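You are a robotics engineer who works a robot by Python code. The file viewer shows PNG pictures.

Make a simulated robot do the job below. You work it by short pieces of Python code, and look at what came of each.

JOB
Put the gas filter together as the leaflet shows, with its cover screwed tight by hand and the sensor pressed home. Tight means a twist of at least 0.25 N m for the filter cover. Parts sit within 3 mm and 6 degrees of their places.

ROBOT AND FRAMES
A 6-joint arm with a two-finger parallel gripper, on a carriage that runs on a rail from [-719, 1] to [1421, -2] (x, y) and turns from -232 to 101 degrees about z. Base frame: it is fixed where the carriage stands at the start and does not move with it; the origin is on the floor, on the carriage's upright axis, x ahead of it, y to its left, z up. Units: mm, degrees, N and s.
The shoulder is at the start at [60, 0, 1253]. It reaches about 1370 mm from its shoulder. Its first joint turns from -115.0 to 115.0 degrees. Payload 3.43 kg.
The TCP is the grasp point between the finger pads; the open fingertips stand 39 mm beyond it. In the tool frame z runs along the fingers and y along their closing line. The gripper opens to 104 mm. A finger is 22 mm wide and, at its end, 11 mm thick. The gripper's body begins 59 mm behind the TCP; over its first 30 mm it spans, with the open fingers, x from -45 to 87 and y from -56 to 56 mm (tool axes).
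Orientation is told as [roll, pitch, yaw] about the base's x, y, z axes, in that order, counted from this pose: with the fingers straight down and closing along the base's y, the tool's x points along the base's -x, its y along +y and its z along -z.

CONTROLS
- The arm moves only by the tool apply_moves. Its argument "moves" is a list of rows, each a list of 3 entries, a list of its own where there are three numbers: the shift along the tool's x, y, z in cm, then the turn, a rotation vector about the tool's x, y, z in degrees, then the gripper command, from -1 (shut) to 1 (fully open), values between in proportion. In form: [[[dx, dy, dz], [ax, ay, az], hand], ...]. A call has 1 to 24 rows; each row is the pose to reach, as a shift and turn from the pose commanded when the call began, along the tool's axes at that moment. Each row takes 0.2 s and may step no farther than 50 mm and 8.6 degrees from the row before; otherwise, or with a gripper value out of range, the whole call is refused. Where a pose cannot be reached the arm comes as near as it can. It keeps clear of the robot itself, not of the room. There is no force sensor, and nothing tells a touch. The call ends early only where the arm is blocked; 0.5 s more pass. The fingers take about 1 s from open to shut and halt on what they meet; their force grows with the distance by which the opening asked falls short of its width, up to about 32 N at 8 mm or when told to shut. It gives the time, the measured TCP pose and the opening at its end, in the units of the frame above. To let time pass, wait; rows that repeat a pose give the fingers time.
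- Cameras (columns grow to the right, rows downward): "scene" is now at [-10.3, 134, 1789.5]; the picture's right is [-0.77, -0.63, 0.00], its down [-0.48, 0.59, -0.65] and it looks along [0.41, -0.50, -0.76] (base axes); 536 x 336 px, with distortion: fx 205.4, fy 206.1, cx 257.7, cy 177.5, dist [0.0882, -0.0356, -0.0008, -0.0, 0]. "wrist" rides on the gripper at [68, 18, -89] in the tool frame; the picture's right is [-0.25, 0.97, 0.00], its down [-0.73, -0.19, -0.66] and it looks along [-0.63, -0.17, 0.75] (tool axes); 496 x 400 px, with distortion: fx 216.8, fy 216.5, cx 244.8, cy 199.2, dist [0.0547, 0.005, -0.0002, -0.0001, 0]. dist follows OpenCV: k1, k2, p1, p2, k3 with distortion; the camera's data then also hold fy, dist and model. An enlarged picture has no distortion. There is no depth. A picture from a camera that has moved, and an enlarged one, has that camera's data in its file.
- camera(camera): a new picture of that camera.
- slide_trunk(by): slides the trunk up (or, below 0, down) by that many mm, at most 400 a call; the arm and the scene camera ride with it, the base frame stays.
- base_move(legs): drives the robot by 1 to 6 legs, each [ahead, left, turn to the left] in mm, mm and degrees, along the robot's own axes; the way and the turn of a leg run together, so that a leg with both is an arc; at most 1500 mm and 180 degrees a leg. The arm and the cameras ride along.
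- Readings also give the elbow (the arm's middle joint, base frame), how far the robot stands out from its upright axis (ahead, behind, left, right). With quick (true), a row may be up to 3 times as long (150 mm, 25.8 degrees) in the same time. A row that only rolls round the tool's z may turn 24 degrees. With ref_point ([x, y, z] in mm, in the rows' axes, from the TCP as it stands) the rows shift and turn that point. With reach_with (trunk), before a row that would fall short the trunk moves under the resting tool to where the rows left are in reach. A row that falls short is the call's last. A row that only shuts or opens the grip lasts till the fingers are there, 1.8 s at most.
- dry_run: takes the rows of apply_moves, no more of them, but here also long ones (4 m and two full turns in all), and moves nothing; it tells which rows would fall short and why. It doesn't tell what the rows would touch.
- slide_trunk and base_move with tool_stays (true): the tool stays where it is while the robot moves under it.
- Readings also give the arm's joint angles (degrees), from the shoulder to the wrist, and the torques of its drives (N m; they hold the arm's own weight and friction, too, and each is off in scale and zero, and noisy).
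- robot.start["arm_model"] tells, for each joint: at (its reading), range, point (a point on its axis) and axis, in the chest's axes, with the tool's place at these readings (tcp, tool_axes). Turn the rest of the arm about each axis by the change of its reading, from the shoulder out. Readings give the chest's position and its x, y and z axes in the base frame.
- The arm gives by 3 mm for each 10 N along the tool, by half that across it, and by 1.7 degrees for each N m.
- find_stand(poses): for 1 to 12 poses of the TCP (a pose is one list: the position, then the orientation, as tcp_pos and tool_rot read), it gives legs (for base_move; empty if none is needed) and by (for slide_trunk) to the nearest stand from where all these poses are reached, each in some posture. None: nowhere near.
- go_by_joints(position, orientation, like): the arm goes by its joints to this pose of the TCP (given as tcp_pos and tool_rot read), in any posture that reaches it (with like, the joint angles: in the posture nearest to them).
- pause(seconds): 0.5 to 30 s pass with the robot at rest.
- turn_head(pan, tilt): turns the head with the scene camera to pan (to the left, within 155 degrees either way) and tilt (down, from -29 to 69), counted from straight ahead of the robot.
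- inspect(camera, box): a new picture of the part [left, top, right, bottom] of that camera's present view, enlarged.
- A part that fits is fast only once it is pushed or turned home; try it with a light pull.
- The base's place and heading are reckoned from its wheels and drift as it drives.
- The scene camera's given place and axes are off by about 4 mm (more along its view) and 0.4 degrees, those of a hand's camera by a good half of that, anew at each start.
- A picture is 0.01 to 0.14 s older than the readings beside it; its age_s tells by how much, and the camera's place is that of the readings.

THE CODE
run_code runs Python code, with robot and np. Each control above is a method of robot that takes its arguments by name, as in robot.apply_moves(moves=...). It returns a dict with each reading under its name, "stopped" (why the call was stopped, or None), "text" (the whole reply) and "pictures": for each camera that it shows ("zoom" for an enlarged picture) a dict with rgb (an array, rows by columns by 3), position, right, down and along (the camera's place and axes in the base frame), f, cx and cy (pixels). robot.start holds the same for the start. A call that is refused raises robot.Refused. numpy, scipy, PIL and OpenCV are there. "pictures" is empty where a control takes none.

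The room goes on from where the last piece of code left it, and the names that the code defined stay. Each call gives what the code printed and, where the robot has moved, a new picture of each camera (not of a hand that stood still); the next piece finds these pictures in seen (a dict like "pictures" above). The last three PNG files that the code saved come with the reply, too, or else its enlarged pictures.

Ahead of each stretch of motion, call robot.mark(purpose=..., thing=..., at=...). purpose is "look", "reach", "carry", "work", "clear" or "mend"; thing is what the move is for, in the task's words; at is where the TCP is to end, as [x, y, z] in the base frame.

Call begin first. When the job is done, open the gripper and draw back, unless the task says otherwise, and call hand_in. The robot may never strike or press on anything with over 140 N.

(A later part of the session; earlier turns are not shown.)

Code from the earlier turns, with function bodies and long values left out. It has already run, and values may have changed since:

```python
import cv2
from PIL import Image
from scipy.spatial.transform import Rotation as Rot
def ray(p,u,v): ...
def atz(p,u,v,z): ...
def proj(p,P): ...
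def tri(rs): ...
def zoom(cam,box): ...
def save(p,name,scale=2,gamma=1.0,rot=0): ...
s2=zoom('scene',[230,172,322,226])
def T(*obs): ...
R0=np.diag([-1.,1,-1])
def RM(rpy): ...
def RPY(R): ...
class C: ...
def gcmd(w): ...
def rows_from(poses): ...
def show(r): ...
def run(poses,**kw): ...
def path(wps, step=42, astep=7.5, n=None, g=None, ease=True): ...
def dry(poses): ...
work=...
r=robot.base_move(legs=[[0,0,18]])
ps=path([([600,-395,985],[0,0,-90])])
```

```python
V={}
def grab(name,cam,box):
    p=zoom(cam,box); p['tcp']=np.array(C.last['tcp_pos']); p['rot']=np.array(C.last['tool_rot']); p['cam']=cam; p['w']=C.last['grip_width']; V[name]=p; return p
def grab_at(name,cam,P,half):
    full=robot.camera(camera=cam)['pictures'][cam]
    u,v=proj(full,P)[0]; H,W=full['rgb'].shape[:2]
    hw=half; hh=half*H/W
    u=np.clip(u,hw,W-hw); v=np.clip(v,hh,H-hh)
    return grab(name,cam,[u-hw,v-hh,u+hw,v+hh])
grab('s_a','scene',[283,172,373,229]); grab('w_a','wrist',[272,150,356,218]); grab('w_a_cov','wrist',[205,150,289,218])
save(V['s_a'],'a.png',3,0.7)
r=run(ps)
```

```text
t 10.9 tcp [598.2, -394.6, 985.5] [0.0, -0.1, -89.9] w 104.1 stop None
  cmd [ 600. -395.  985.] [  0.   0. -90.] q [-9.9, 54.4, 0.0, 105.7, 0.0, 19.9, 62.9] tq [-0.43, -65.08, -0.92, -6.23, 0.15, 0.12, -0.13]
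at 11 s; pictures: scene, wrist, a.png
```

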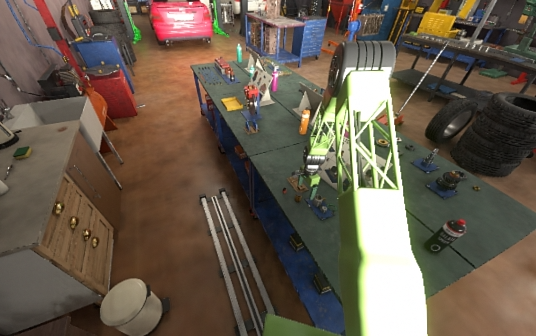

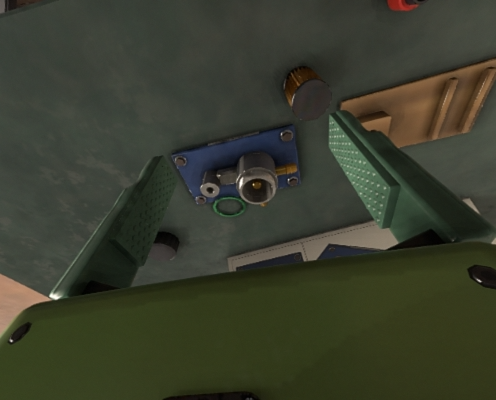

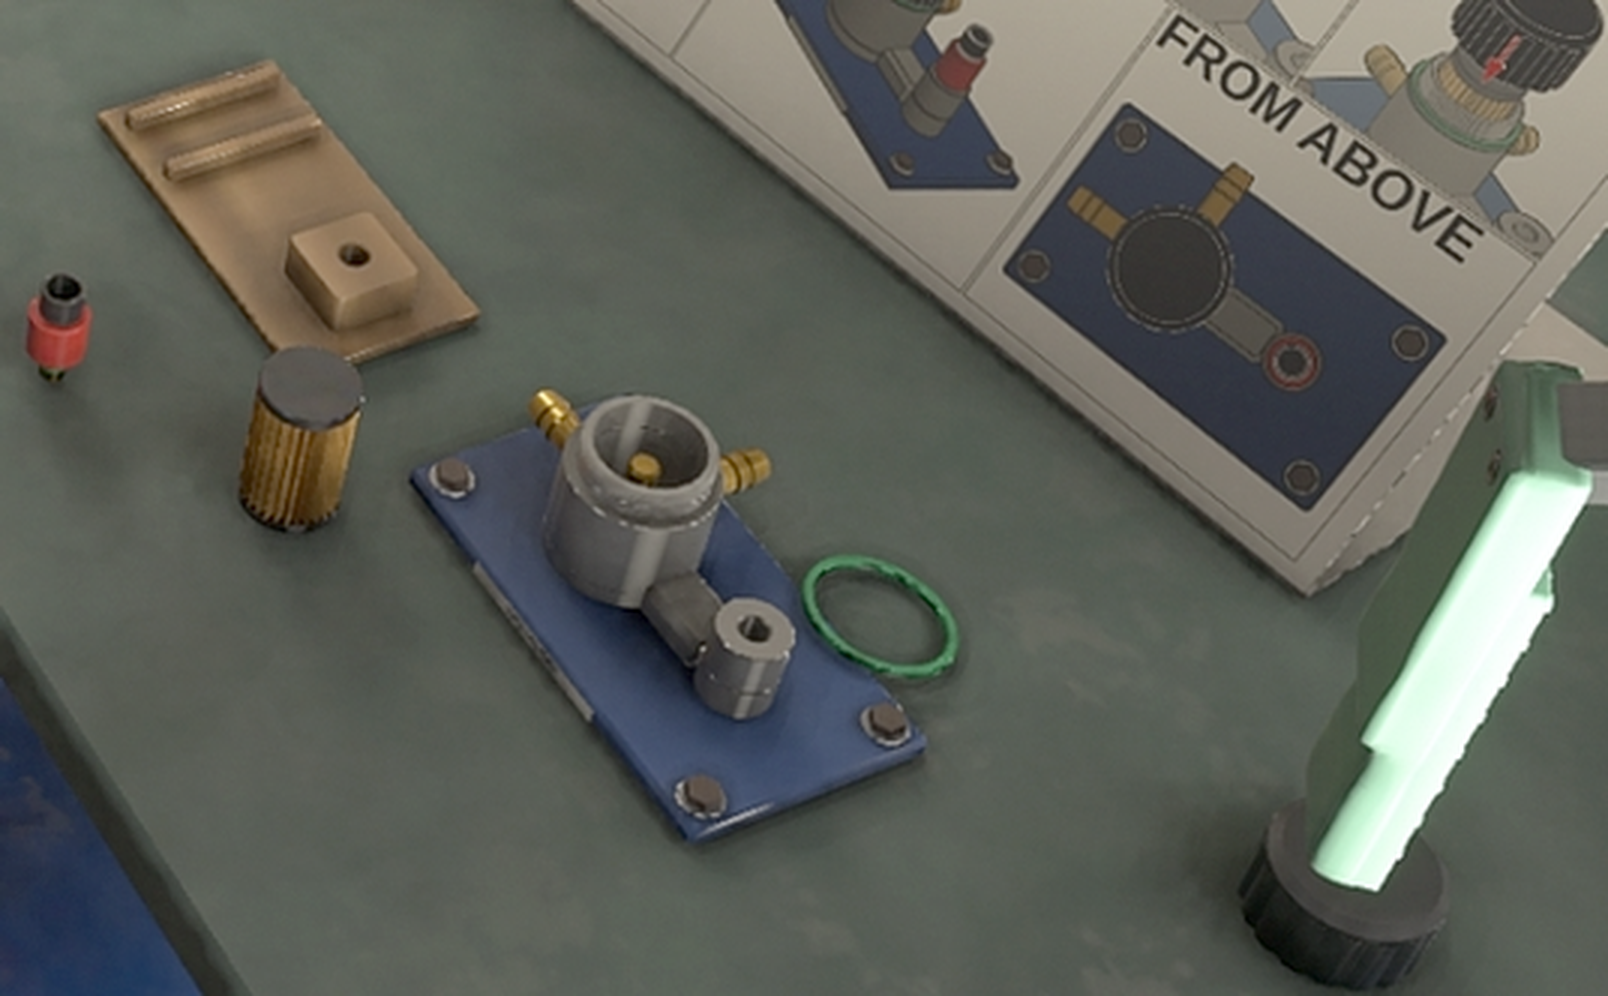

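```python
rr=robot.camera(camera='wrist'); print(rr['text']); print({k:v for k,v in rr['pictures']['wrist'].items() if k!='rgb'})
save(grab('w_b_bowl','wrist',[222,146,305,213]),'a.png',2,0.6)
save(grab('w_b_sock','wrist',[168,152,251,219]),'b.png',2,0.6)
save(grab('w_b_el','wrist',[266,60,349,127]),'c.png',2,0.6)
grab('w_b_cov','wrist',[125,212,208,279]);grab('w_b_all','wrist',[160,50,370,220]);
print({k:v for k,v in V['w_b_el'].items() if k!='rgb'})
```

```text
taken
{'position': array([ 617.7, -327.8, 1074. ]), 'right': array([ 0.9673, -0.2539, -0.0015]), 'down': array([-0.1905, -0.7297,  0.6567]), 'along': array([-0.1679, -0.6349, -0.7542]), 'f': 216.8, 'cx': 244.8, 'cy': 199.2, 'fy': 216.5, 'dist': array([ 0.0547,  0.005 , -0.0002, -0.0001,  0.    ]), 'model': 'radial', 'age_s': 0.032}
{'position': array([ 617.7, -327.8, 1074. ]), 'right': array([ 0.9673, -0.2539, -0.0015]), 'down': array([-0.1905, -0.7297,  0.6567]), 'along': array([-0.1679, -0.6349, -0.7542]), 'f': 1308.6, 'cx': -123.5, 'cy': 822.4, 'age_s': 0.032, 'tcp': array([ 598.2, -394.6,  985.5]), 'rot': array([  0. ,  -0.1, -89.9]), 'cam': 'wrist', 'w': 104.1}
at 11 s; pictures: a.png, b.png, c.png
```

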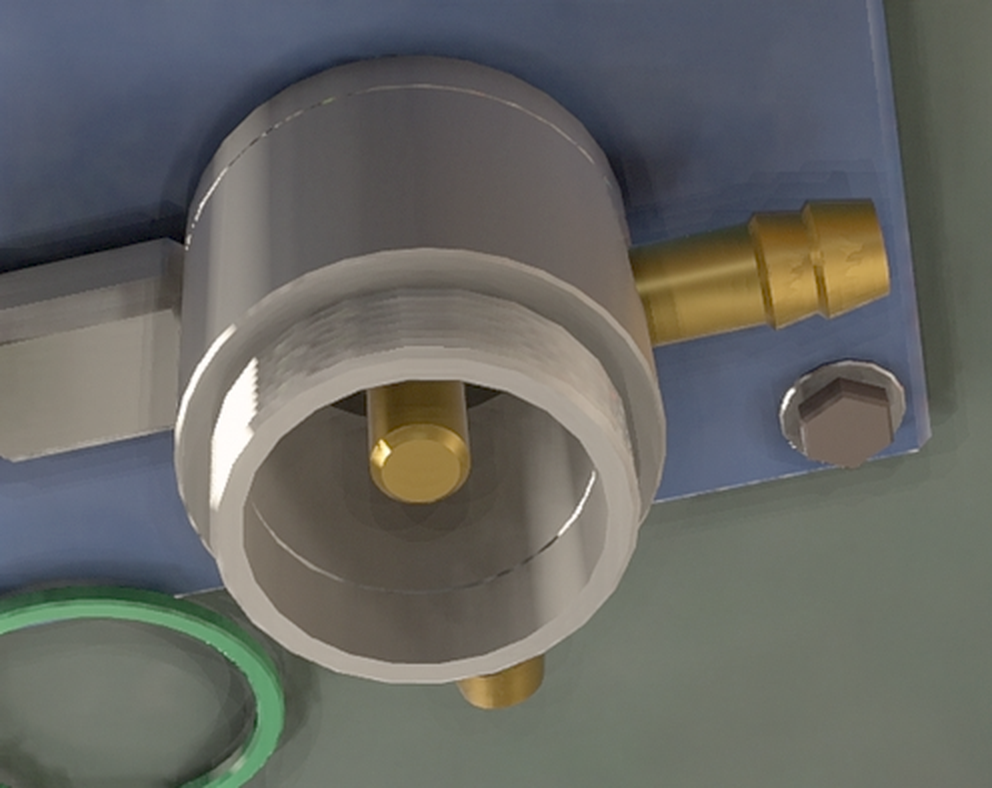

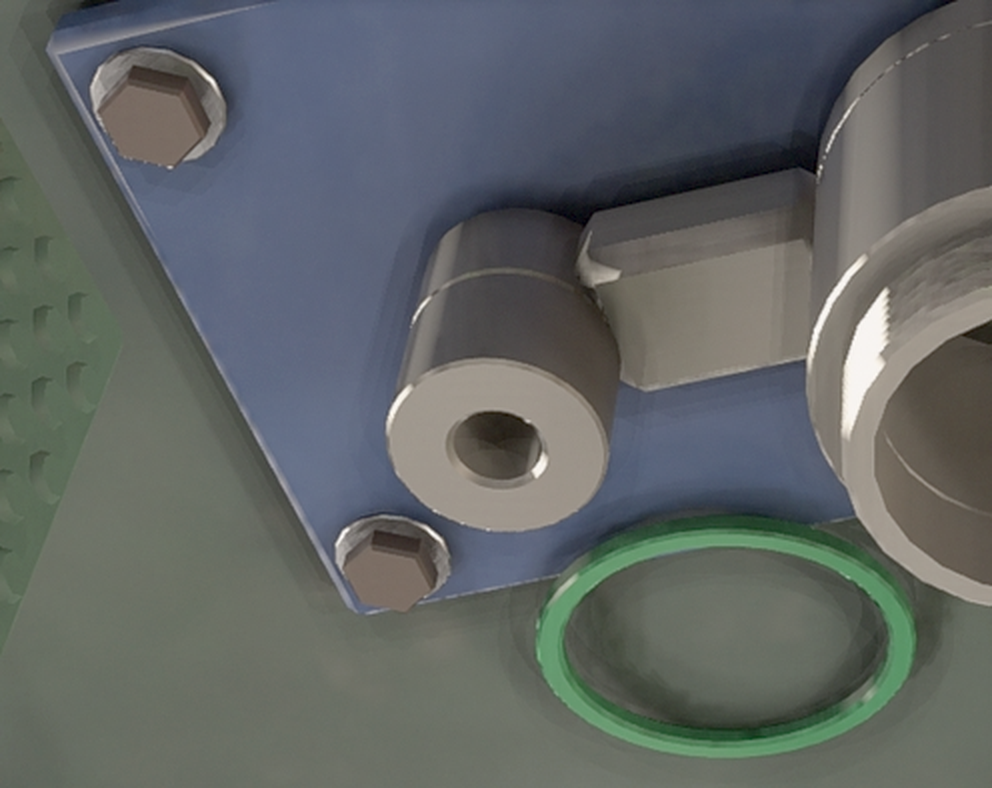

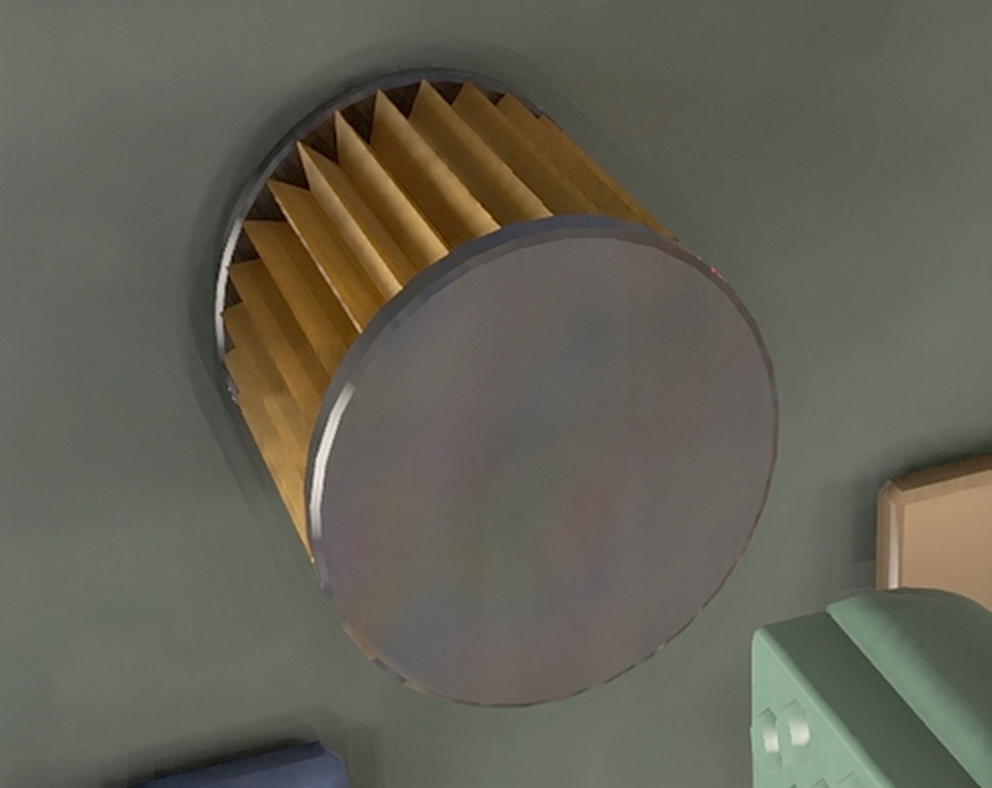

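```python
from scipy.optimize import least_squares
def px(pts,s=2): return (np.array(pts,float)+0.5)/s-0.5
def circ_at(p,pts,z,s=2):
    Q=np.array([atz(p,u,v,z)[:2] for u,v in px(pts,s)])
    A=np.c_[2*Q,np.ones(len(Q))]; sol=np.linalg.lstsq(A,(Q**2).sum(1),rcond=None)[0]
    c=sol[:2]; R=np.sqrt(sol[2]+c@c); return c.round(2),round(R,2),np.std(np.linalg.norm(Q-c,axis=1)).round(2)
def circle(c,z,R,n=120):
    a=np.linspace(0,2*np.pi,n,endpoint=False); return np.c_[c[0]+R*np.cos(a),c[1]+R*np.sin(a),np.full(n,z)]
def overlay(p,curves,name,scale=2,gamma=0.6,pts=[]):
    a=(255*(p['rgb']/255.)**gamma).astype(np.uint8)
    a=cv2.resize(a,None,fx=scale,fy=scale,interpolation=cv2.INTER_CUBIC)
    cols=[(255,0,0),(0,255,255),(255,255,0),(255,0,255),(0,255,0),(255,128,0),(80,80,255)]
    for i,cv in enumerate(curves):
        q=(proj(p,cv)+0.5)*scale-0.5
        for u,v in q:
            if abs(u)<5000 and abs(v)<5000: cv2.circle(a,(int(round(u*8)),int(round(v*8))),8,cols[i%len(cols)],-1,cv2.LINE_AA,3)
    Image.fromarray(a).save(name)
bowl_in=[(243,525),(262,460),(320,408),(415,380),(510,394),(580,445),(607,510),(590,585),(530,641),(430,665),(330,644),(268,595)]
el_top=[(322,510),(345,400),(400,320),(490,255),(590,236),(690,268),(755,340),(774,430),(755,530),(690,620),(590,684),(490,703),(390,665),(335,590)]
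sock_o=[(389,440),(420,385),(490,361),(560,378),(606,450),(575,508),(505,531),(430,507)]
ring_o=[(537,645),(570,708),(650,747),(735,757),(830,738),(895,692),(916,632)]
for z in (820,830,840): print(z,'bowl',circ_at(V['w_b_bowl'],bowl_in,z),'el',circ_at(V['w_b_el'],el_top,z))
for z in (795,805,815): print(z,'sock',circ_at(V['w_b_sock'],sock_o,z))
for z in (760,770,780): print(z,'ring',circ_at(V['w_b_sock'],ring_o,z))
print(T((V['w_b_sock'],497,449,2),(V['s_a'],752,628,3)))
print(T((V['w_b_bowl'],420,468,2),(V['s_a'],645,466,3)))
print(T((V['w_b_sock'],152,122,2),(V['s_a'],702,792,3)))
print(T((V['w_b_sock'],389,579,2),(V['s_a'],886,719,3)))
print(T((V['w_b_el'],548,468,2),(V['s_a'],311,384,3)))
save(V['w_a'],'a.png',2,0.6)
```

```text
820 bowl (array([ 583.66, -530.58]), np.float64(23.31), np.float64(0.29)) el (array([ 668.46, -421.79]), np.float64(20.65), np.float64(0.2))
830 bowl (array([ 585. , -522.6]), np.float64(22.39), np.float64(0.28)) el (array([ 666.46, -418.09]), np.float64(19.84), np.float64(0.2))
840 bowl (array([ 586.34, -514.61]), np.float64(21.47), np.float64(0.27)) el (array([ 664.46, -414.39]), np.float64(19.02), np.float64(0.19))
795 sock (array([ 505.14, -528.87]), np.float64(15.11), np.float64(0.32))
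805 sock (array([ 509.17, -521.67]), np.float64(14.57), np.float64(0.31))
815 sock (array([ 513.21, -514.46]), np.float64(14.02), np.float64(0.3))
760 ring (array([ 513.79, -598.72]), np.float64(32.49), np.float64(0.59))
770 ring (array([ 517.1 , -590.09]), np.float64(31.45), np.float64(0.57))
780 ring (array([ 520.41, -581.46]), np.float64(30.42), np.float64(0.56))
(array([ 525.2, -488.2,  842.9]), array([5.1, 5.1]))
(array([ 589.6, -487.4,  855.9]), array([4.9, 4.9]))
(array([ 491.9, -453.4,  812.4]), array([5.5, 5.5]))
(array([ 492. , -525.2,  815.2]), array([5.3, 5.3]))
(array([ 663.8, -403. ,  854.2]), array([5.2, 5.2]))
at 11 s; pictures: a.png
```

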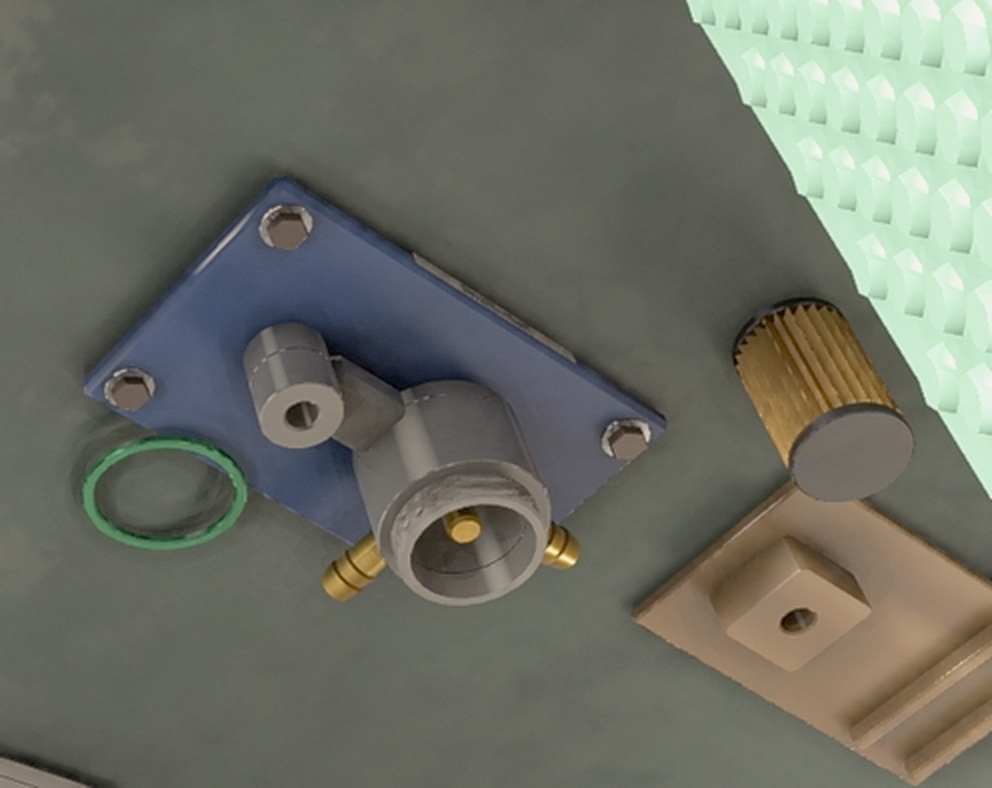

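```python
print('sock',T((V['w_b_sock'],497,449,2),(V['w_a'],301,415,2)))
print('pin',T((V['w_b_bowl'],420,468,2),(V['w_a'],464,530,2)))
print('boltB',T((V['w_b_sock'],152,122,2),(V['w_a'],286,232,2)))
print('boltA',T((V['w_b_sock'],389,579,2),(V['w_a'],128,393,2)))
print('el',T((V['w_b_el'],548,468,2),(V['w_a'],854,457,2)))
print('ring',T((V['w_b_sock'],727,642,2),(V['w_a'],165,494,2)))
print('bowl',T((V['w_b_bowl'],426,525,2),(V['w_a'],470,549,2)))
```

```text
sock (array([ 521.8, -500.1,  836.9]), array([1.1, 1.1]))
pin (array([ 588.8, -501. ,  847.6]), array([1., 1.]))
boltB (array([ 488.5, -462.6,  809.6]), array([1.5, 1.5]))
boltA (array([ 487.9, -537.6,  809.3]), array([0.8, 0.8]))
el (array([ 662.2, -410.1,  854. ]), array([1.8, 1.8]))
ring (array([ 528.1, -565.7,  804.2]), array([1.1, 1.1]))
bowl (array([ 588.8, -501.4,  856.8]), array([0.7, 0.7]))
at 11 s; pictures: none, as the robot has not moved
```

```python
robot.mark(purpose='reach',thing='filter element',at=[663,-410,930])
r=run(path([([664,-410,930],[0,0,-90])],step=30))
save(grab_at('w_c_bowl','wrist',[589,-501,845],45),'a.png',2,0.6)
save(grab_at('w_c_el','wrist',[662,-410,840],55),'b.png',2,0.6)
save(grab_at('w_c_sock','wrist',[522,-500,830],42),'c.png',2,0.6)
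```

```text
t 12.3 tcp [662.3, -410.5, 929.8] [0.1, -0.1, -89.8] w 104.1 stop None
  cmd [ 664. -410.  930.] [  0.   0. -90.] q [-10.9, 60.9, 0.0, 95.6, 0.0, 23.6, 63.8] tq [0.4, -69.96, -0.7, -7.3, 0.13, 0.11, -0.15]
at 12 s; pictures: scene, wrist, a.png, b.png, c.png
```

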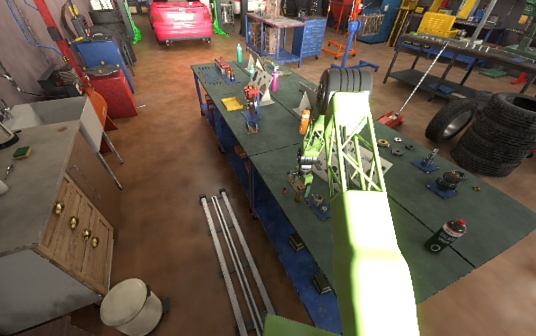

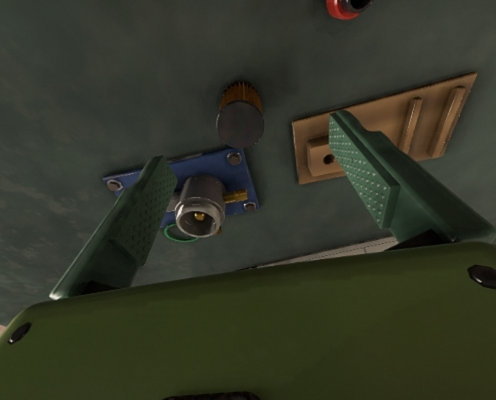

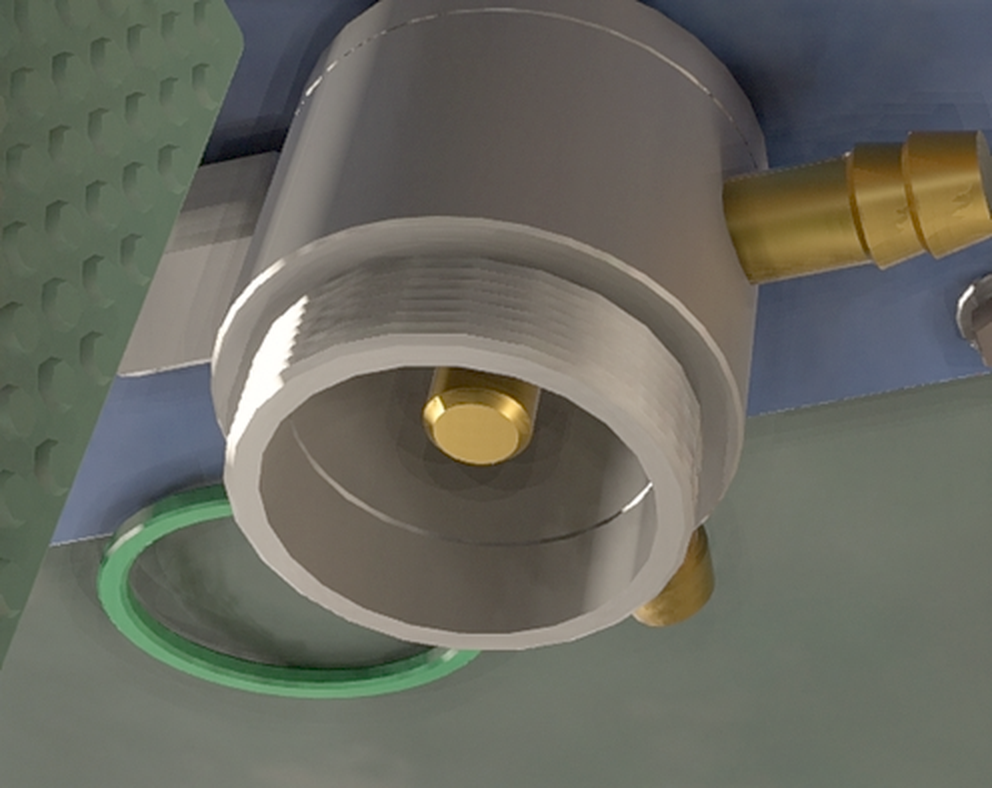

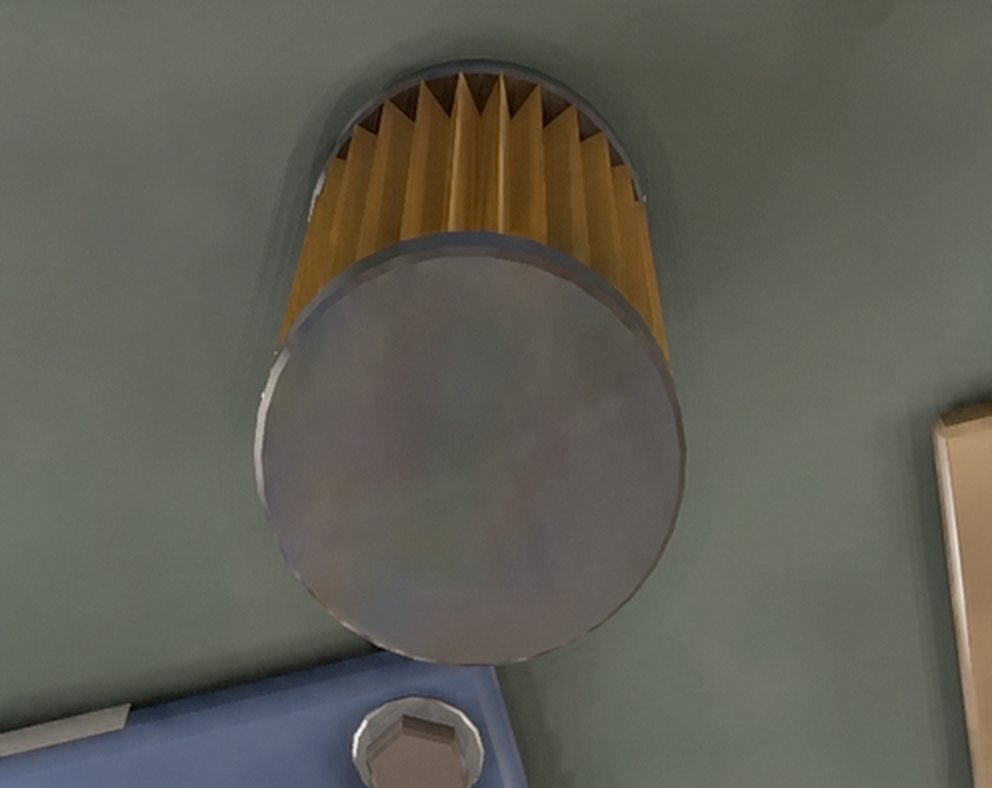

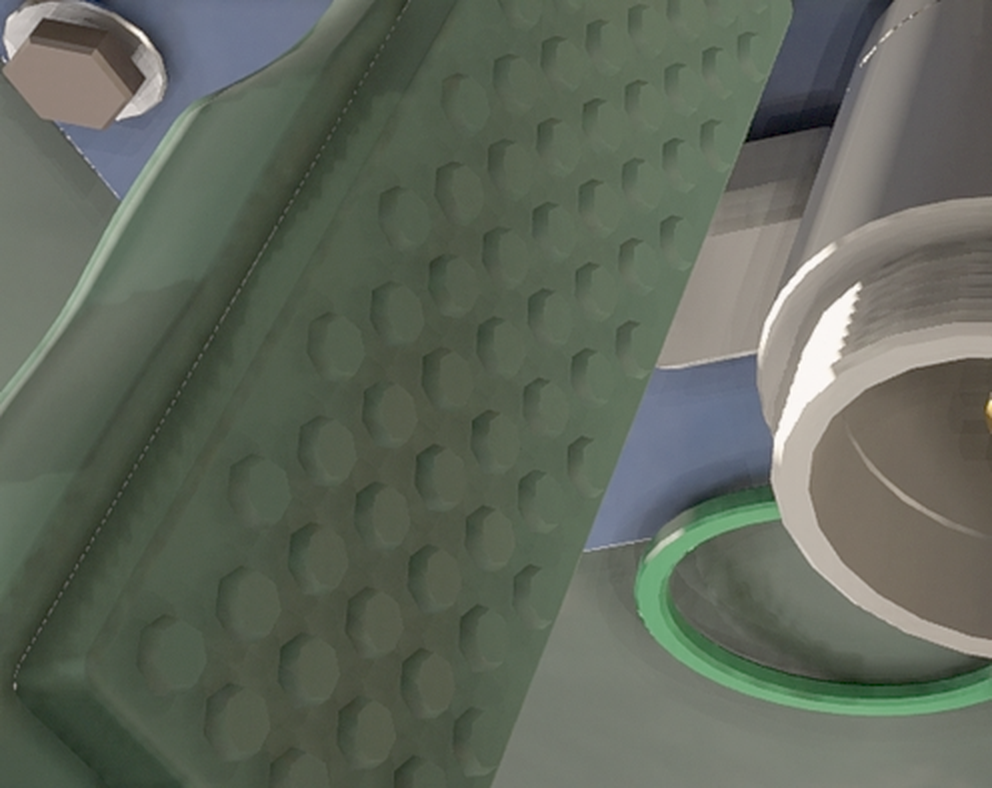

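```python
bowl_in_c=[(258,470),(285,415),(350,378),(430,364),(520,378),(600,420),(648,475),(656,530),(632,585),(575,622),(490,634),(400,614),(320,573),(272,522)]
el_top_c=[(262,460),(278,372),(330,300),(400,264),(470,254),(550,270),(620,317),(666,385),(679,460),(660,545),(600,620),(510,659),(430,656),(350,625),(290,555)]
for z in (850,855,860): print(z,'bowl',circ_at(V['w_b_bowl'],bowl_in,z),circ_at(V['w_c_bowl'],bowl_in_c,z),'\n   el',circ_at(V['w_b_el'],el_top,z),circ_at(V['w_c_el'],el_top_c,z))
print('pin',T((V['w_b_bowl'],420,468,2),(V['w_c_bowl'],476,433,2)))
print('boltB',T((V['w_b_sock'],152,122,2),(V['w_c_sock'],68,88,2)))
def tool2base(p,Pt): return p['tcp']+np.atleast_2d(Pt)@RM(p['rot']).T
def seg(a,b,n=30): return np.linspace(a,b,n)
def fing(p,w=None):
    h=(w or p['w'])/2; out=[]
    for s in (-1,1):
        c=[[-11,s*h,-10],[-11,s*h,39],[11,s*h,39],[11,s*h,-10]]
        out.append(tool2base(p,np.vstack([seg(c[i],c[i+1]) for i in range(3)]+[seg([11,s*h,39],[11,s*(h+11),39],10)])))
    return out
fl=grab('fl','wrist',[100,145,205,275]); fr=grab('fr','wrist',[310,100,430,235])
overlay(fl,fing(fl),'a.png',2.5,0.5); overlay(fr,fing(fr),'b.png',2.5,0.5)
```

```text
850 bowl (array([ 587.68, -506.63]), np.float64(20.56), np.float64(0.25)) (array([ 581.29, -510.51]), np.float64(20.97), np.float64(0.39)) 
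   el (array([ 662.47, -410.69]), np.float64(18.21), np.float64(0.18)) (array([ 658.45, -412.14]), np.float64(18.58), np.float64(0.11))
855 bowl (array([ 588.35, -502.64]), np.float64(20.1), np.float64(0.25)) (array([ 584.2 , -505.61]), np.float64(20.35), np.float64(0.38)) 
   el (array([ 661.47, -408.84]), np.float64(17.8), np.float64(0.18)) (array([ 659.08, -410.15]), np.float64(18.03), np.float64(0.1))
860 bowl (array([ 589.02, -498.65]), np.float64(19.64), np.float64(0.24)) (array([ 587.11, -500.72]), np.float64(19.73), np.float64(0.37)) 
   el (array([ 660.47, -406.99]), np.float64(17.4), np.float64(0.17)) (array([ 659.72, -408.15]), np.float64(17.48), np.float64(0.1))
pin (array([ 589.7, -495. ,  855. ]), array([0.7, 0.7]))
boltB (array([ 492.4, -458.1,  817.4]), array([1., 1.]))
at 12 s; pictures: a.png, b.png
```

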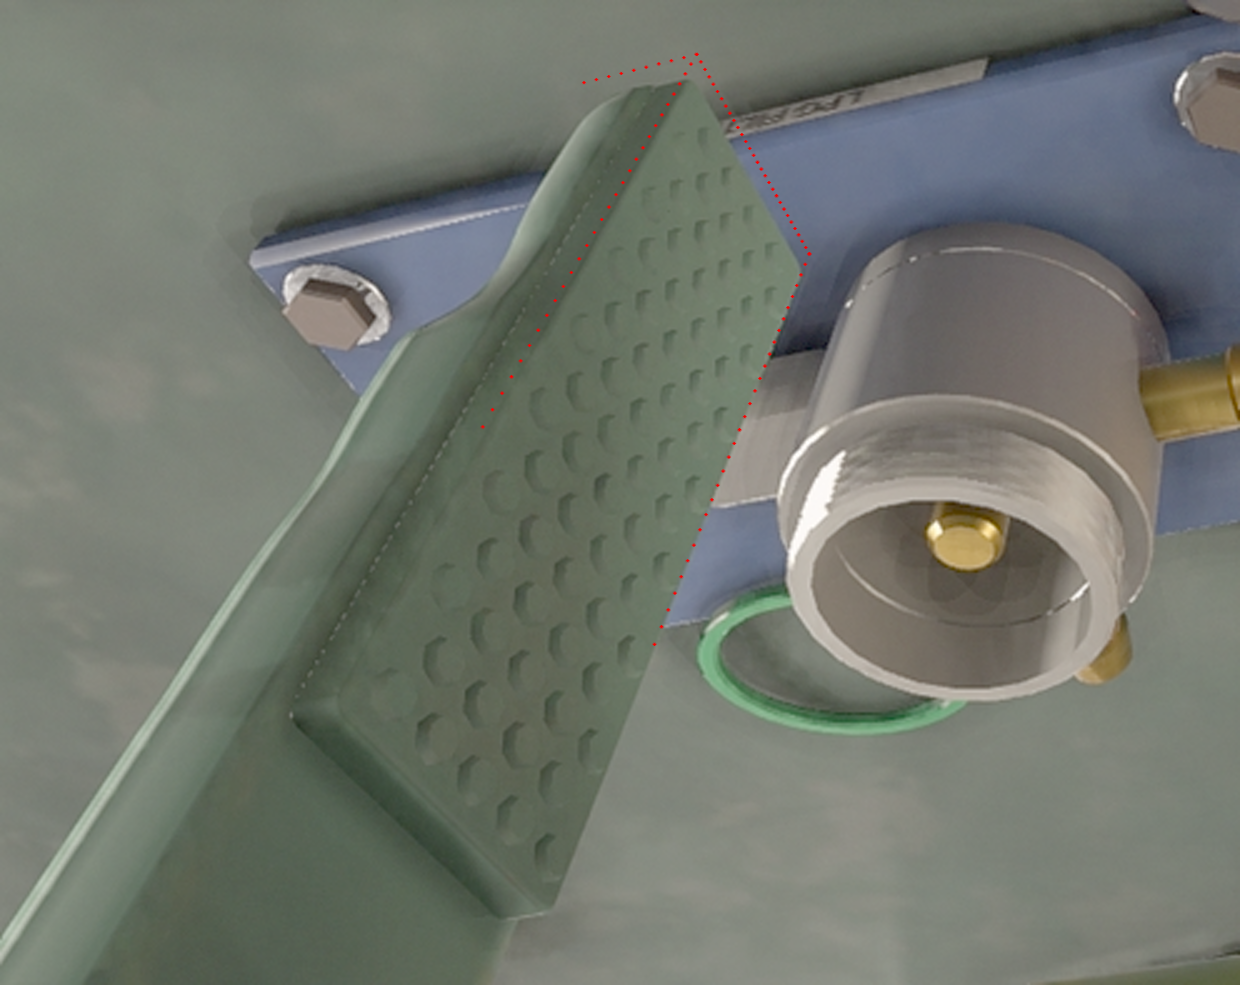

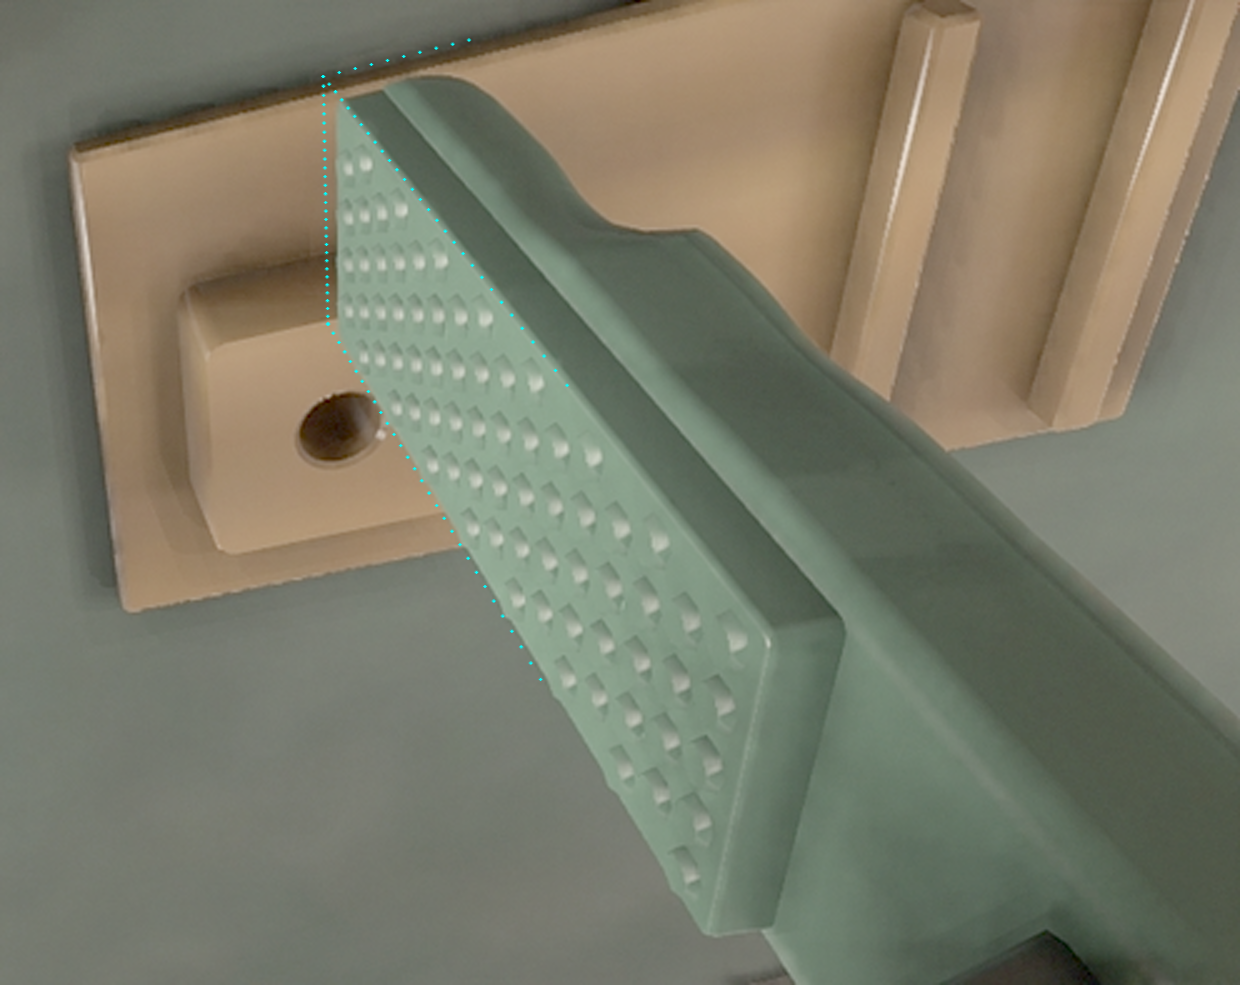

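```python
for n,f in (('w_b_bowl','a.png'),('w_c_bowl','b.png')):
    c=(589.3,-496.8)
    overlay(V[n],[circle(c,863,19.4),circle(c,863,22.3),circle(c,852,26),circle(c,855,4.5)],f)
overlay(V['w_c_el'],[circle((660,-407.2),862,17.25),circle((660,-407.2),808,17.6)],'c.png')
for n in ('w_b_bowl','w_c_bowl','w_c_el'): print({k:v for k,v in V[n].items() if k!='rgb'})
```

```text
{'position': array([ 617.7, -327.8, 1074. ]), 'right': array([ 0.9673, -0.2539, -0.0015]), 'down': array([-0.1905, -0.7297,  0.6567]), 'along': array([-0.1679, -0.6349, -0.7542]), 'f': 1278.1, 'cx': 138.4, 'cy': 312.8, 'age_s': 0.032, 'tcp': array([ 598.2, -394.6,  985.5]), 'rot': array([  0. ,  -0.1, -89.9]), 'cam': 'wrist', 'w': 104.1}
{'position': array([ 680.1, -344.3, 1019.8]), 'right': array([ 9.679e-01, -2.515e-01, -8.000e-04]), 'down': array([-0.189 , -0.7294,  0.6574]), 'along': array([-0.166 , -0.6361, -0.7535]), 'f': 1171.4, 'cx': 482.3, 'cy': 120.1, 'age_s': 0.035, 'tcp': array([ 662.3, -410.5,  929.8]), 'rot': array([  0.1,  -0.1, -89.8]), 'cam': 'wrist', 'w': 104.1}
{'position': array([ 680.1, -344.3, 1019.8]), 'right': array([ 9.679e-01, -2.515e-01, -8.000e-04]), 'down': array([-0.189 , -0.7294,  0.6574]), 'along': array([-0.166 , -0.6361, -0.7535]), 'f': 982.9, 'cx': 256.0, 'cy': 562.1, 'age_s': 0.035, 'tcp': array([ 662.3, -410.5,  929.8]), 'rot': array([  0.1,  -0.1, -89.8]), 'cam': 'wrist', 'w': 104.1}
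at 12 s; pictures: a.png, b.png, c.png
```

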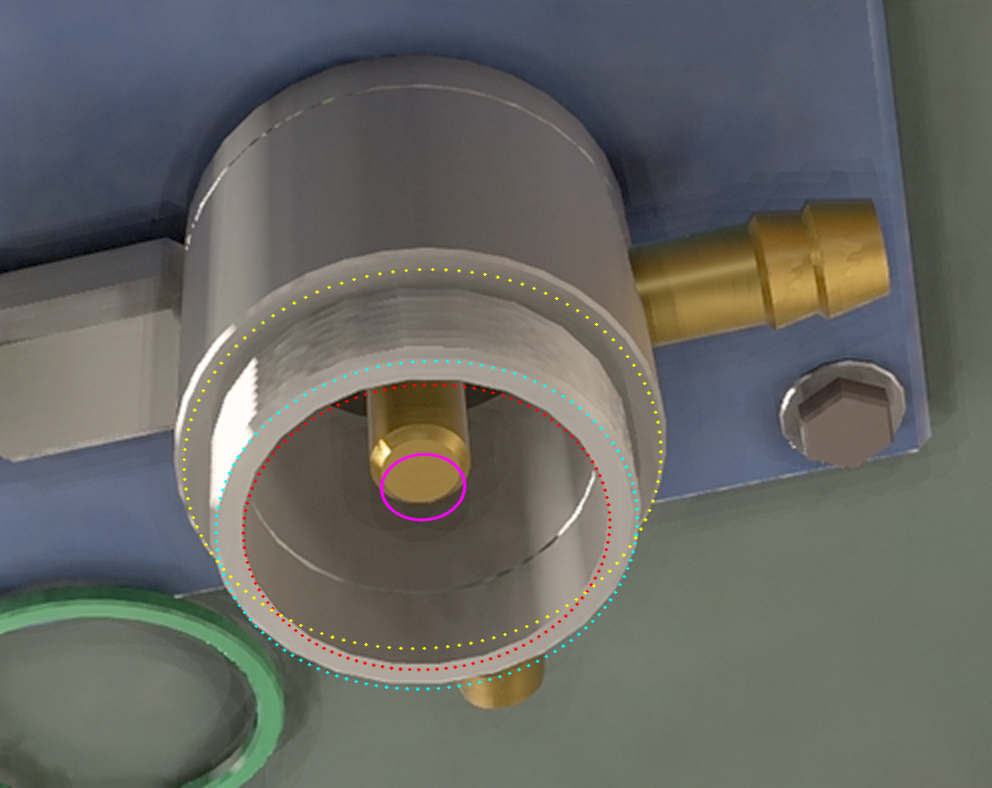

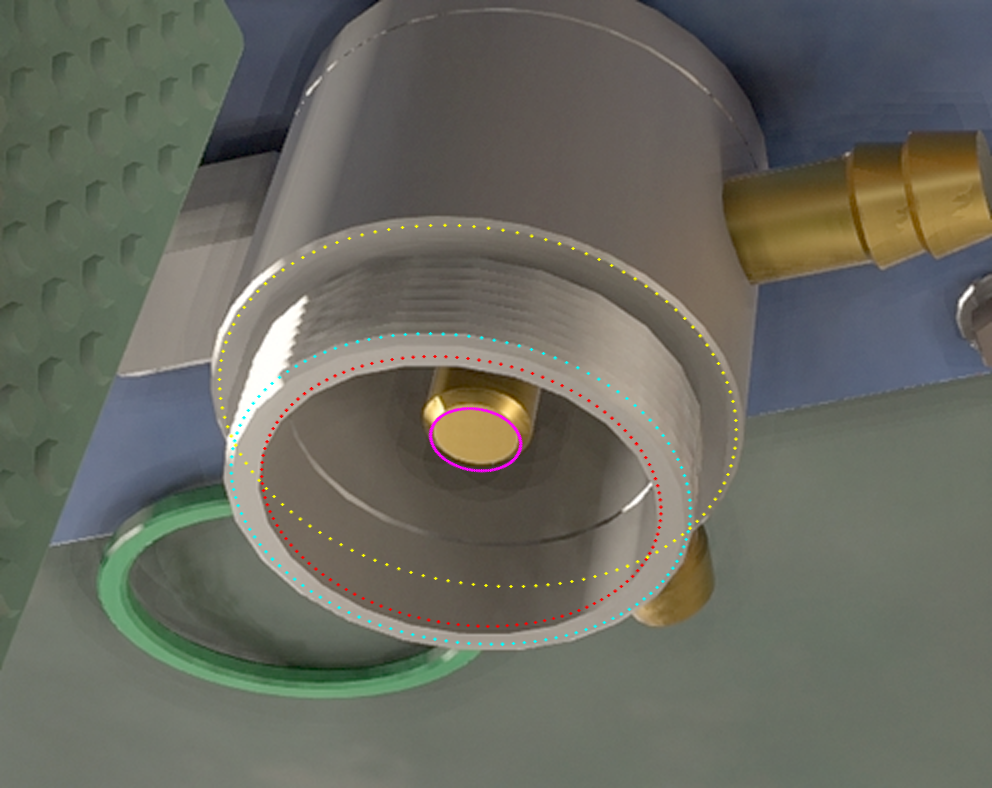

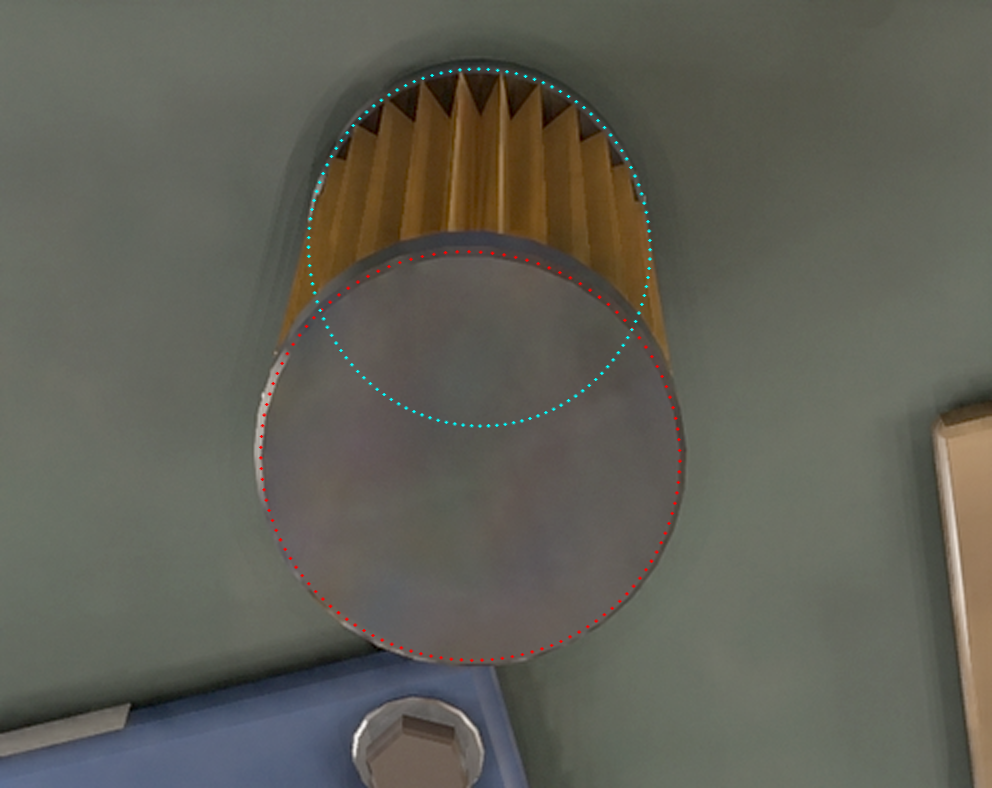

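```python
from scipy.ndimage import map_coordinates, gaussian_filter
def edges(p,curve,k=5,sig=0.8,pol=0,chan=None,minq=1.5,closed=True):
    a=p['rgb'].astype(float); a=255*(a/255)**0.6
    q=proj(p,curve); t=np.gradient(q,axis=0); t/=np.linalg.norm(t,axis=1)[:,None]+1e-9
    nrm=np.c_[t[:,1],-t[:,0]]
    if closed:
        cen=q.mean(0)
        if np.mean(((q-cen)*nrm).sum(1))<0: nrm=-nrm
    ims=[gaussian_filter(a[...,c],sig) for c in range(3)] if chan is None else [gaussian_filter(a@np.array(chan,float),sig)]
    s=np.arange(-k,k+0.01,0.25); out=[]; H,W=a.shape[:2]
    for qi,ni,ti in zip(q,nrm,t):
        if not(k<qi[0]<W-k and k<qi[1]<H-k): continue
        G=[]
        for im in ims:
            pr=np.mean([map_coordinates(im,[qi[1]+s*ni[1]+o*ti[1],qi[0]+s*ni[0]+o*ti[0]],order=1) for o in (-1,0,1)],0)
            G.append(np.gradient(gaussian_filter(pr,1.5),0.25))
        G=np.array(G); g=np.sqrt((G**2).mean(0)) if pol==0 else pol*G.mean(0)
        i=np.argmax(g)
        if 0<i<len(s)-1 and g[i]>minq: out.append(qi+s[i]*ni)
    return np.array(out)
def arc(c,z,R,a0,a1,n=60):
    a=np.radians(np.linspace(a0,a1,n)); return np.c_[c[0]+R*np.cos(a),c[1]+R*np.sin(a),np.full(n,z)]
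def backz(p,E,z,o=None,dR=None):
    d=np.array(p['along'])+np.outer((E[:,0]-p['cx'])/p['f'],p['right'])+np.outer((E[:,1]-p['cy'])/p['f'],p['down'])
    if dR is not None: d=d@dR.T
    o=p['position'] if o is None else o
    return o+d*((z-o[2])/d[:,2])[:,None]
def fitc(p,E,z,R=None):
    Q=backz(p,E,z)[:,:2]; c0=Q.mean(0)
    f=lambda x: np.linalg.norm(Q-x[:2],axis=1)-(x[2] if R is None else R)
    s=least_squares(f,[*c0,15],loss='soft_l1',f_scale=0.08); return s.x.round(2),np.median(np.abs(f(s.x))).round(3),len(Q)
def refine(p,c,z,R,ks=(6,3,2),**kw):
    for k in ks:
        E=edges(p,circle(c,z,R),k=k,**kw); x,e,n=fitc(p,E,z); c,R=x[:2],x[2]
    return E,x,e,n
OBS={}
for n,c in (('w_b_bowl',(589.4,-496.2)),('w_c_bowl',(588.9,-497.8))):
    E,x,e,k=refine(V[n],c,863,19.3,ks=(3,2),pol=1); OBS[(n,'bowl_in')]=E; print(n,x,e,k)
for n,c in (('w_b_el',(660.1,-406.3)),('w_c_el',(660,-407.3))):
    E,x,e,k=refine(V[n],c,862,17.2,ks=(3,2),pol=-1); OBS[(n,'el_top')]=E; print(n,x,e,k)
c=(589.4,-496.2)
overlay(V['w_b_bowl'],[circle(c,816,19.3),circle(c,820,19.3),circle(c,850.5,19.3),circle(c,850,26.3),circle(c,818,26.3),circle(c,812,26.3),circle(c,853.5,3.8)],'a.png')
```

```text
w_b_bowl [ 589.28 -496.04   19.29] 0.05 118
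w_c_bowl [ 588.53 -497.87   19.4 ] 0.034 118
w_b_el [ 659.99 -406.33   17.17] 0.024 88
w_c_el [ 659.68 -407.55   17.4 ] 0.09 110
at 12 s; pictures: a.png
```

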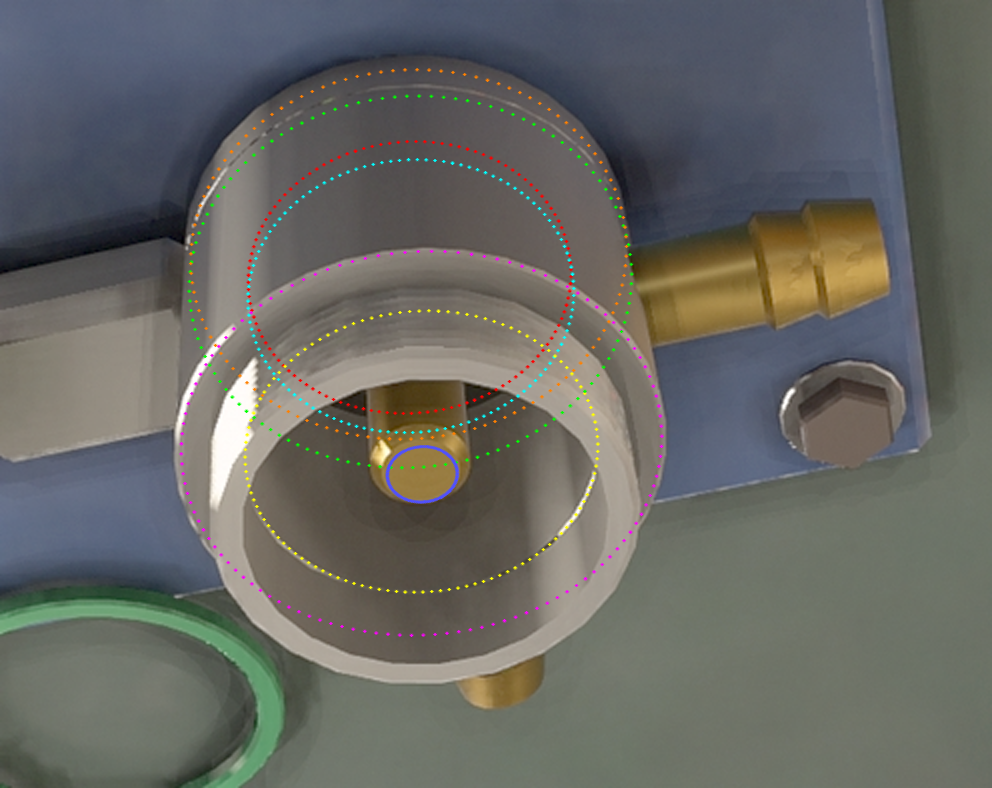

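```python
def tool_ray(p,u,v,s):
    o,d=ray(p,*px([(u,v)],s)[0]); R=RM(p['rot']); return R.T@(o-p['tcp']),R.T@d
for p,sg,pts in ((fl,-1,[(688,79),(804,268),(340,700),(553,905)]),(fr,1,[(340,101),(338,335),(770,643),(708,933)])):
    for u,v in pts:
        o,d=tool_ray(p,u,v,2.5); print(sg,(o+d*(sg*52.05-o[1])/d[1]).round(1),o.round(1))
```

```text
-1 [ 10.5 -52.   35.6] [ 66.   18.2 -90.1]
-1 [-11.1 -52.   36.8] [ 66.   18.2 -90.1]
-1 [ 10.2 -52.  -31.9] [ 66.   18.2 -90.1]
-1 [-11.2 -52.  -31.6] [ 66.   18.2 -90.1]
1 [10.7 52.  34.3] [ 66.   18.2 -90.1]
1 [-10.4  52.   35.7] [ 66.   18.2 -90.1]
1 [ 11.   52.  -33.3] [ 66.   18.2 -90.1]
1 [ -9.4  52.  -33.1] [ 66.   18.2 -90.1]
at 12 s; pictures: none, as the robot has not moved
```

```python
robot.mark(purpose='reach',thing='filter element',at=[660,-407,890])
Rd=RM([0,0,-90])
g=gcmd(50)
ps=[([663,-408.8,922],Rd,gcmd(80)),([661.8,-407.3,908],Rd,gcmd(62)),([661.4,-406.9,896],Rd,g),([661.4,-406.9,890],Rd,g)]
r=run(ps)
save(grab_at('w_d_el','wrist',[660,-407,850],60),'a.png',2,0.6)
p=V['w_d_el']; E,x,e,k=refine(p,(660,-407.3),862,17.3,pol=-1); print(x,e,k,p['position'])
```

```text
t 13.3 tcp [659.2, -406.6, 890.2] [0.1, -0.1, -89.8] w 50.2 stop None
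  cmd [ 661.4 -406.9  890. ] [  0.   0. -90.] q [-11.1, 63.7, 0.0, 95.2, 0.0, 21.1, 64.0] tq [-0.07, -72.28, -0.72, -6.7, 0.09, 0.09, -0.05]
[ 660.2  -405.8    17.14] 0.059 85 [ 677.7 -339.2  979.3]
at 13 s; pictures: scene, wrist, a.png
```

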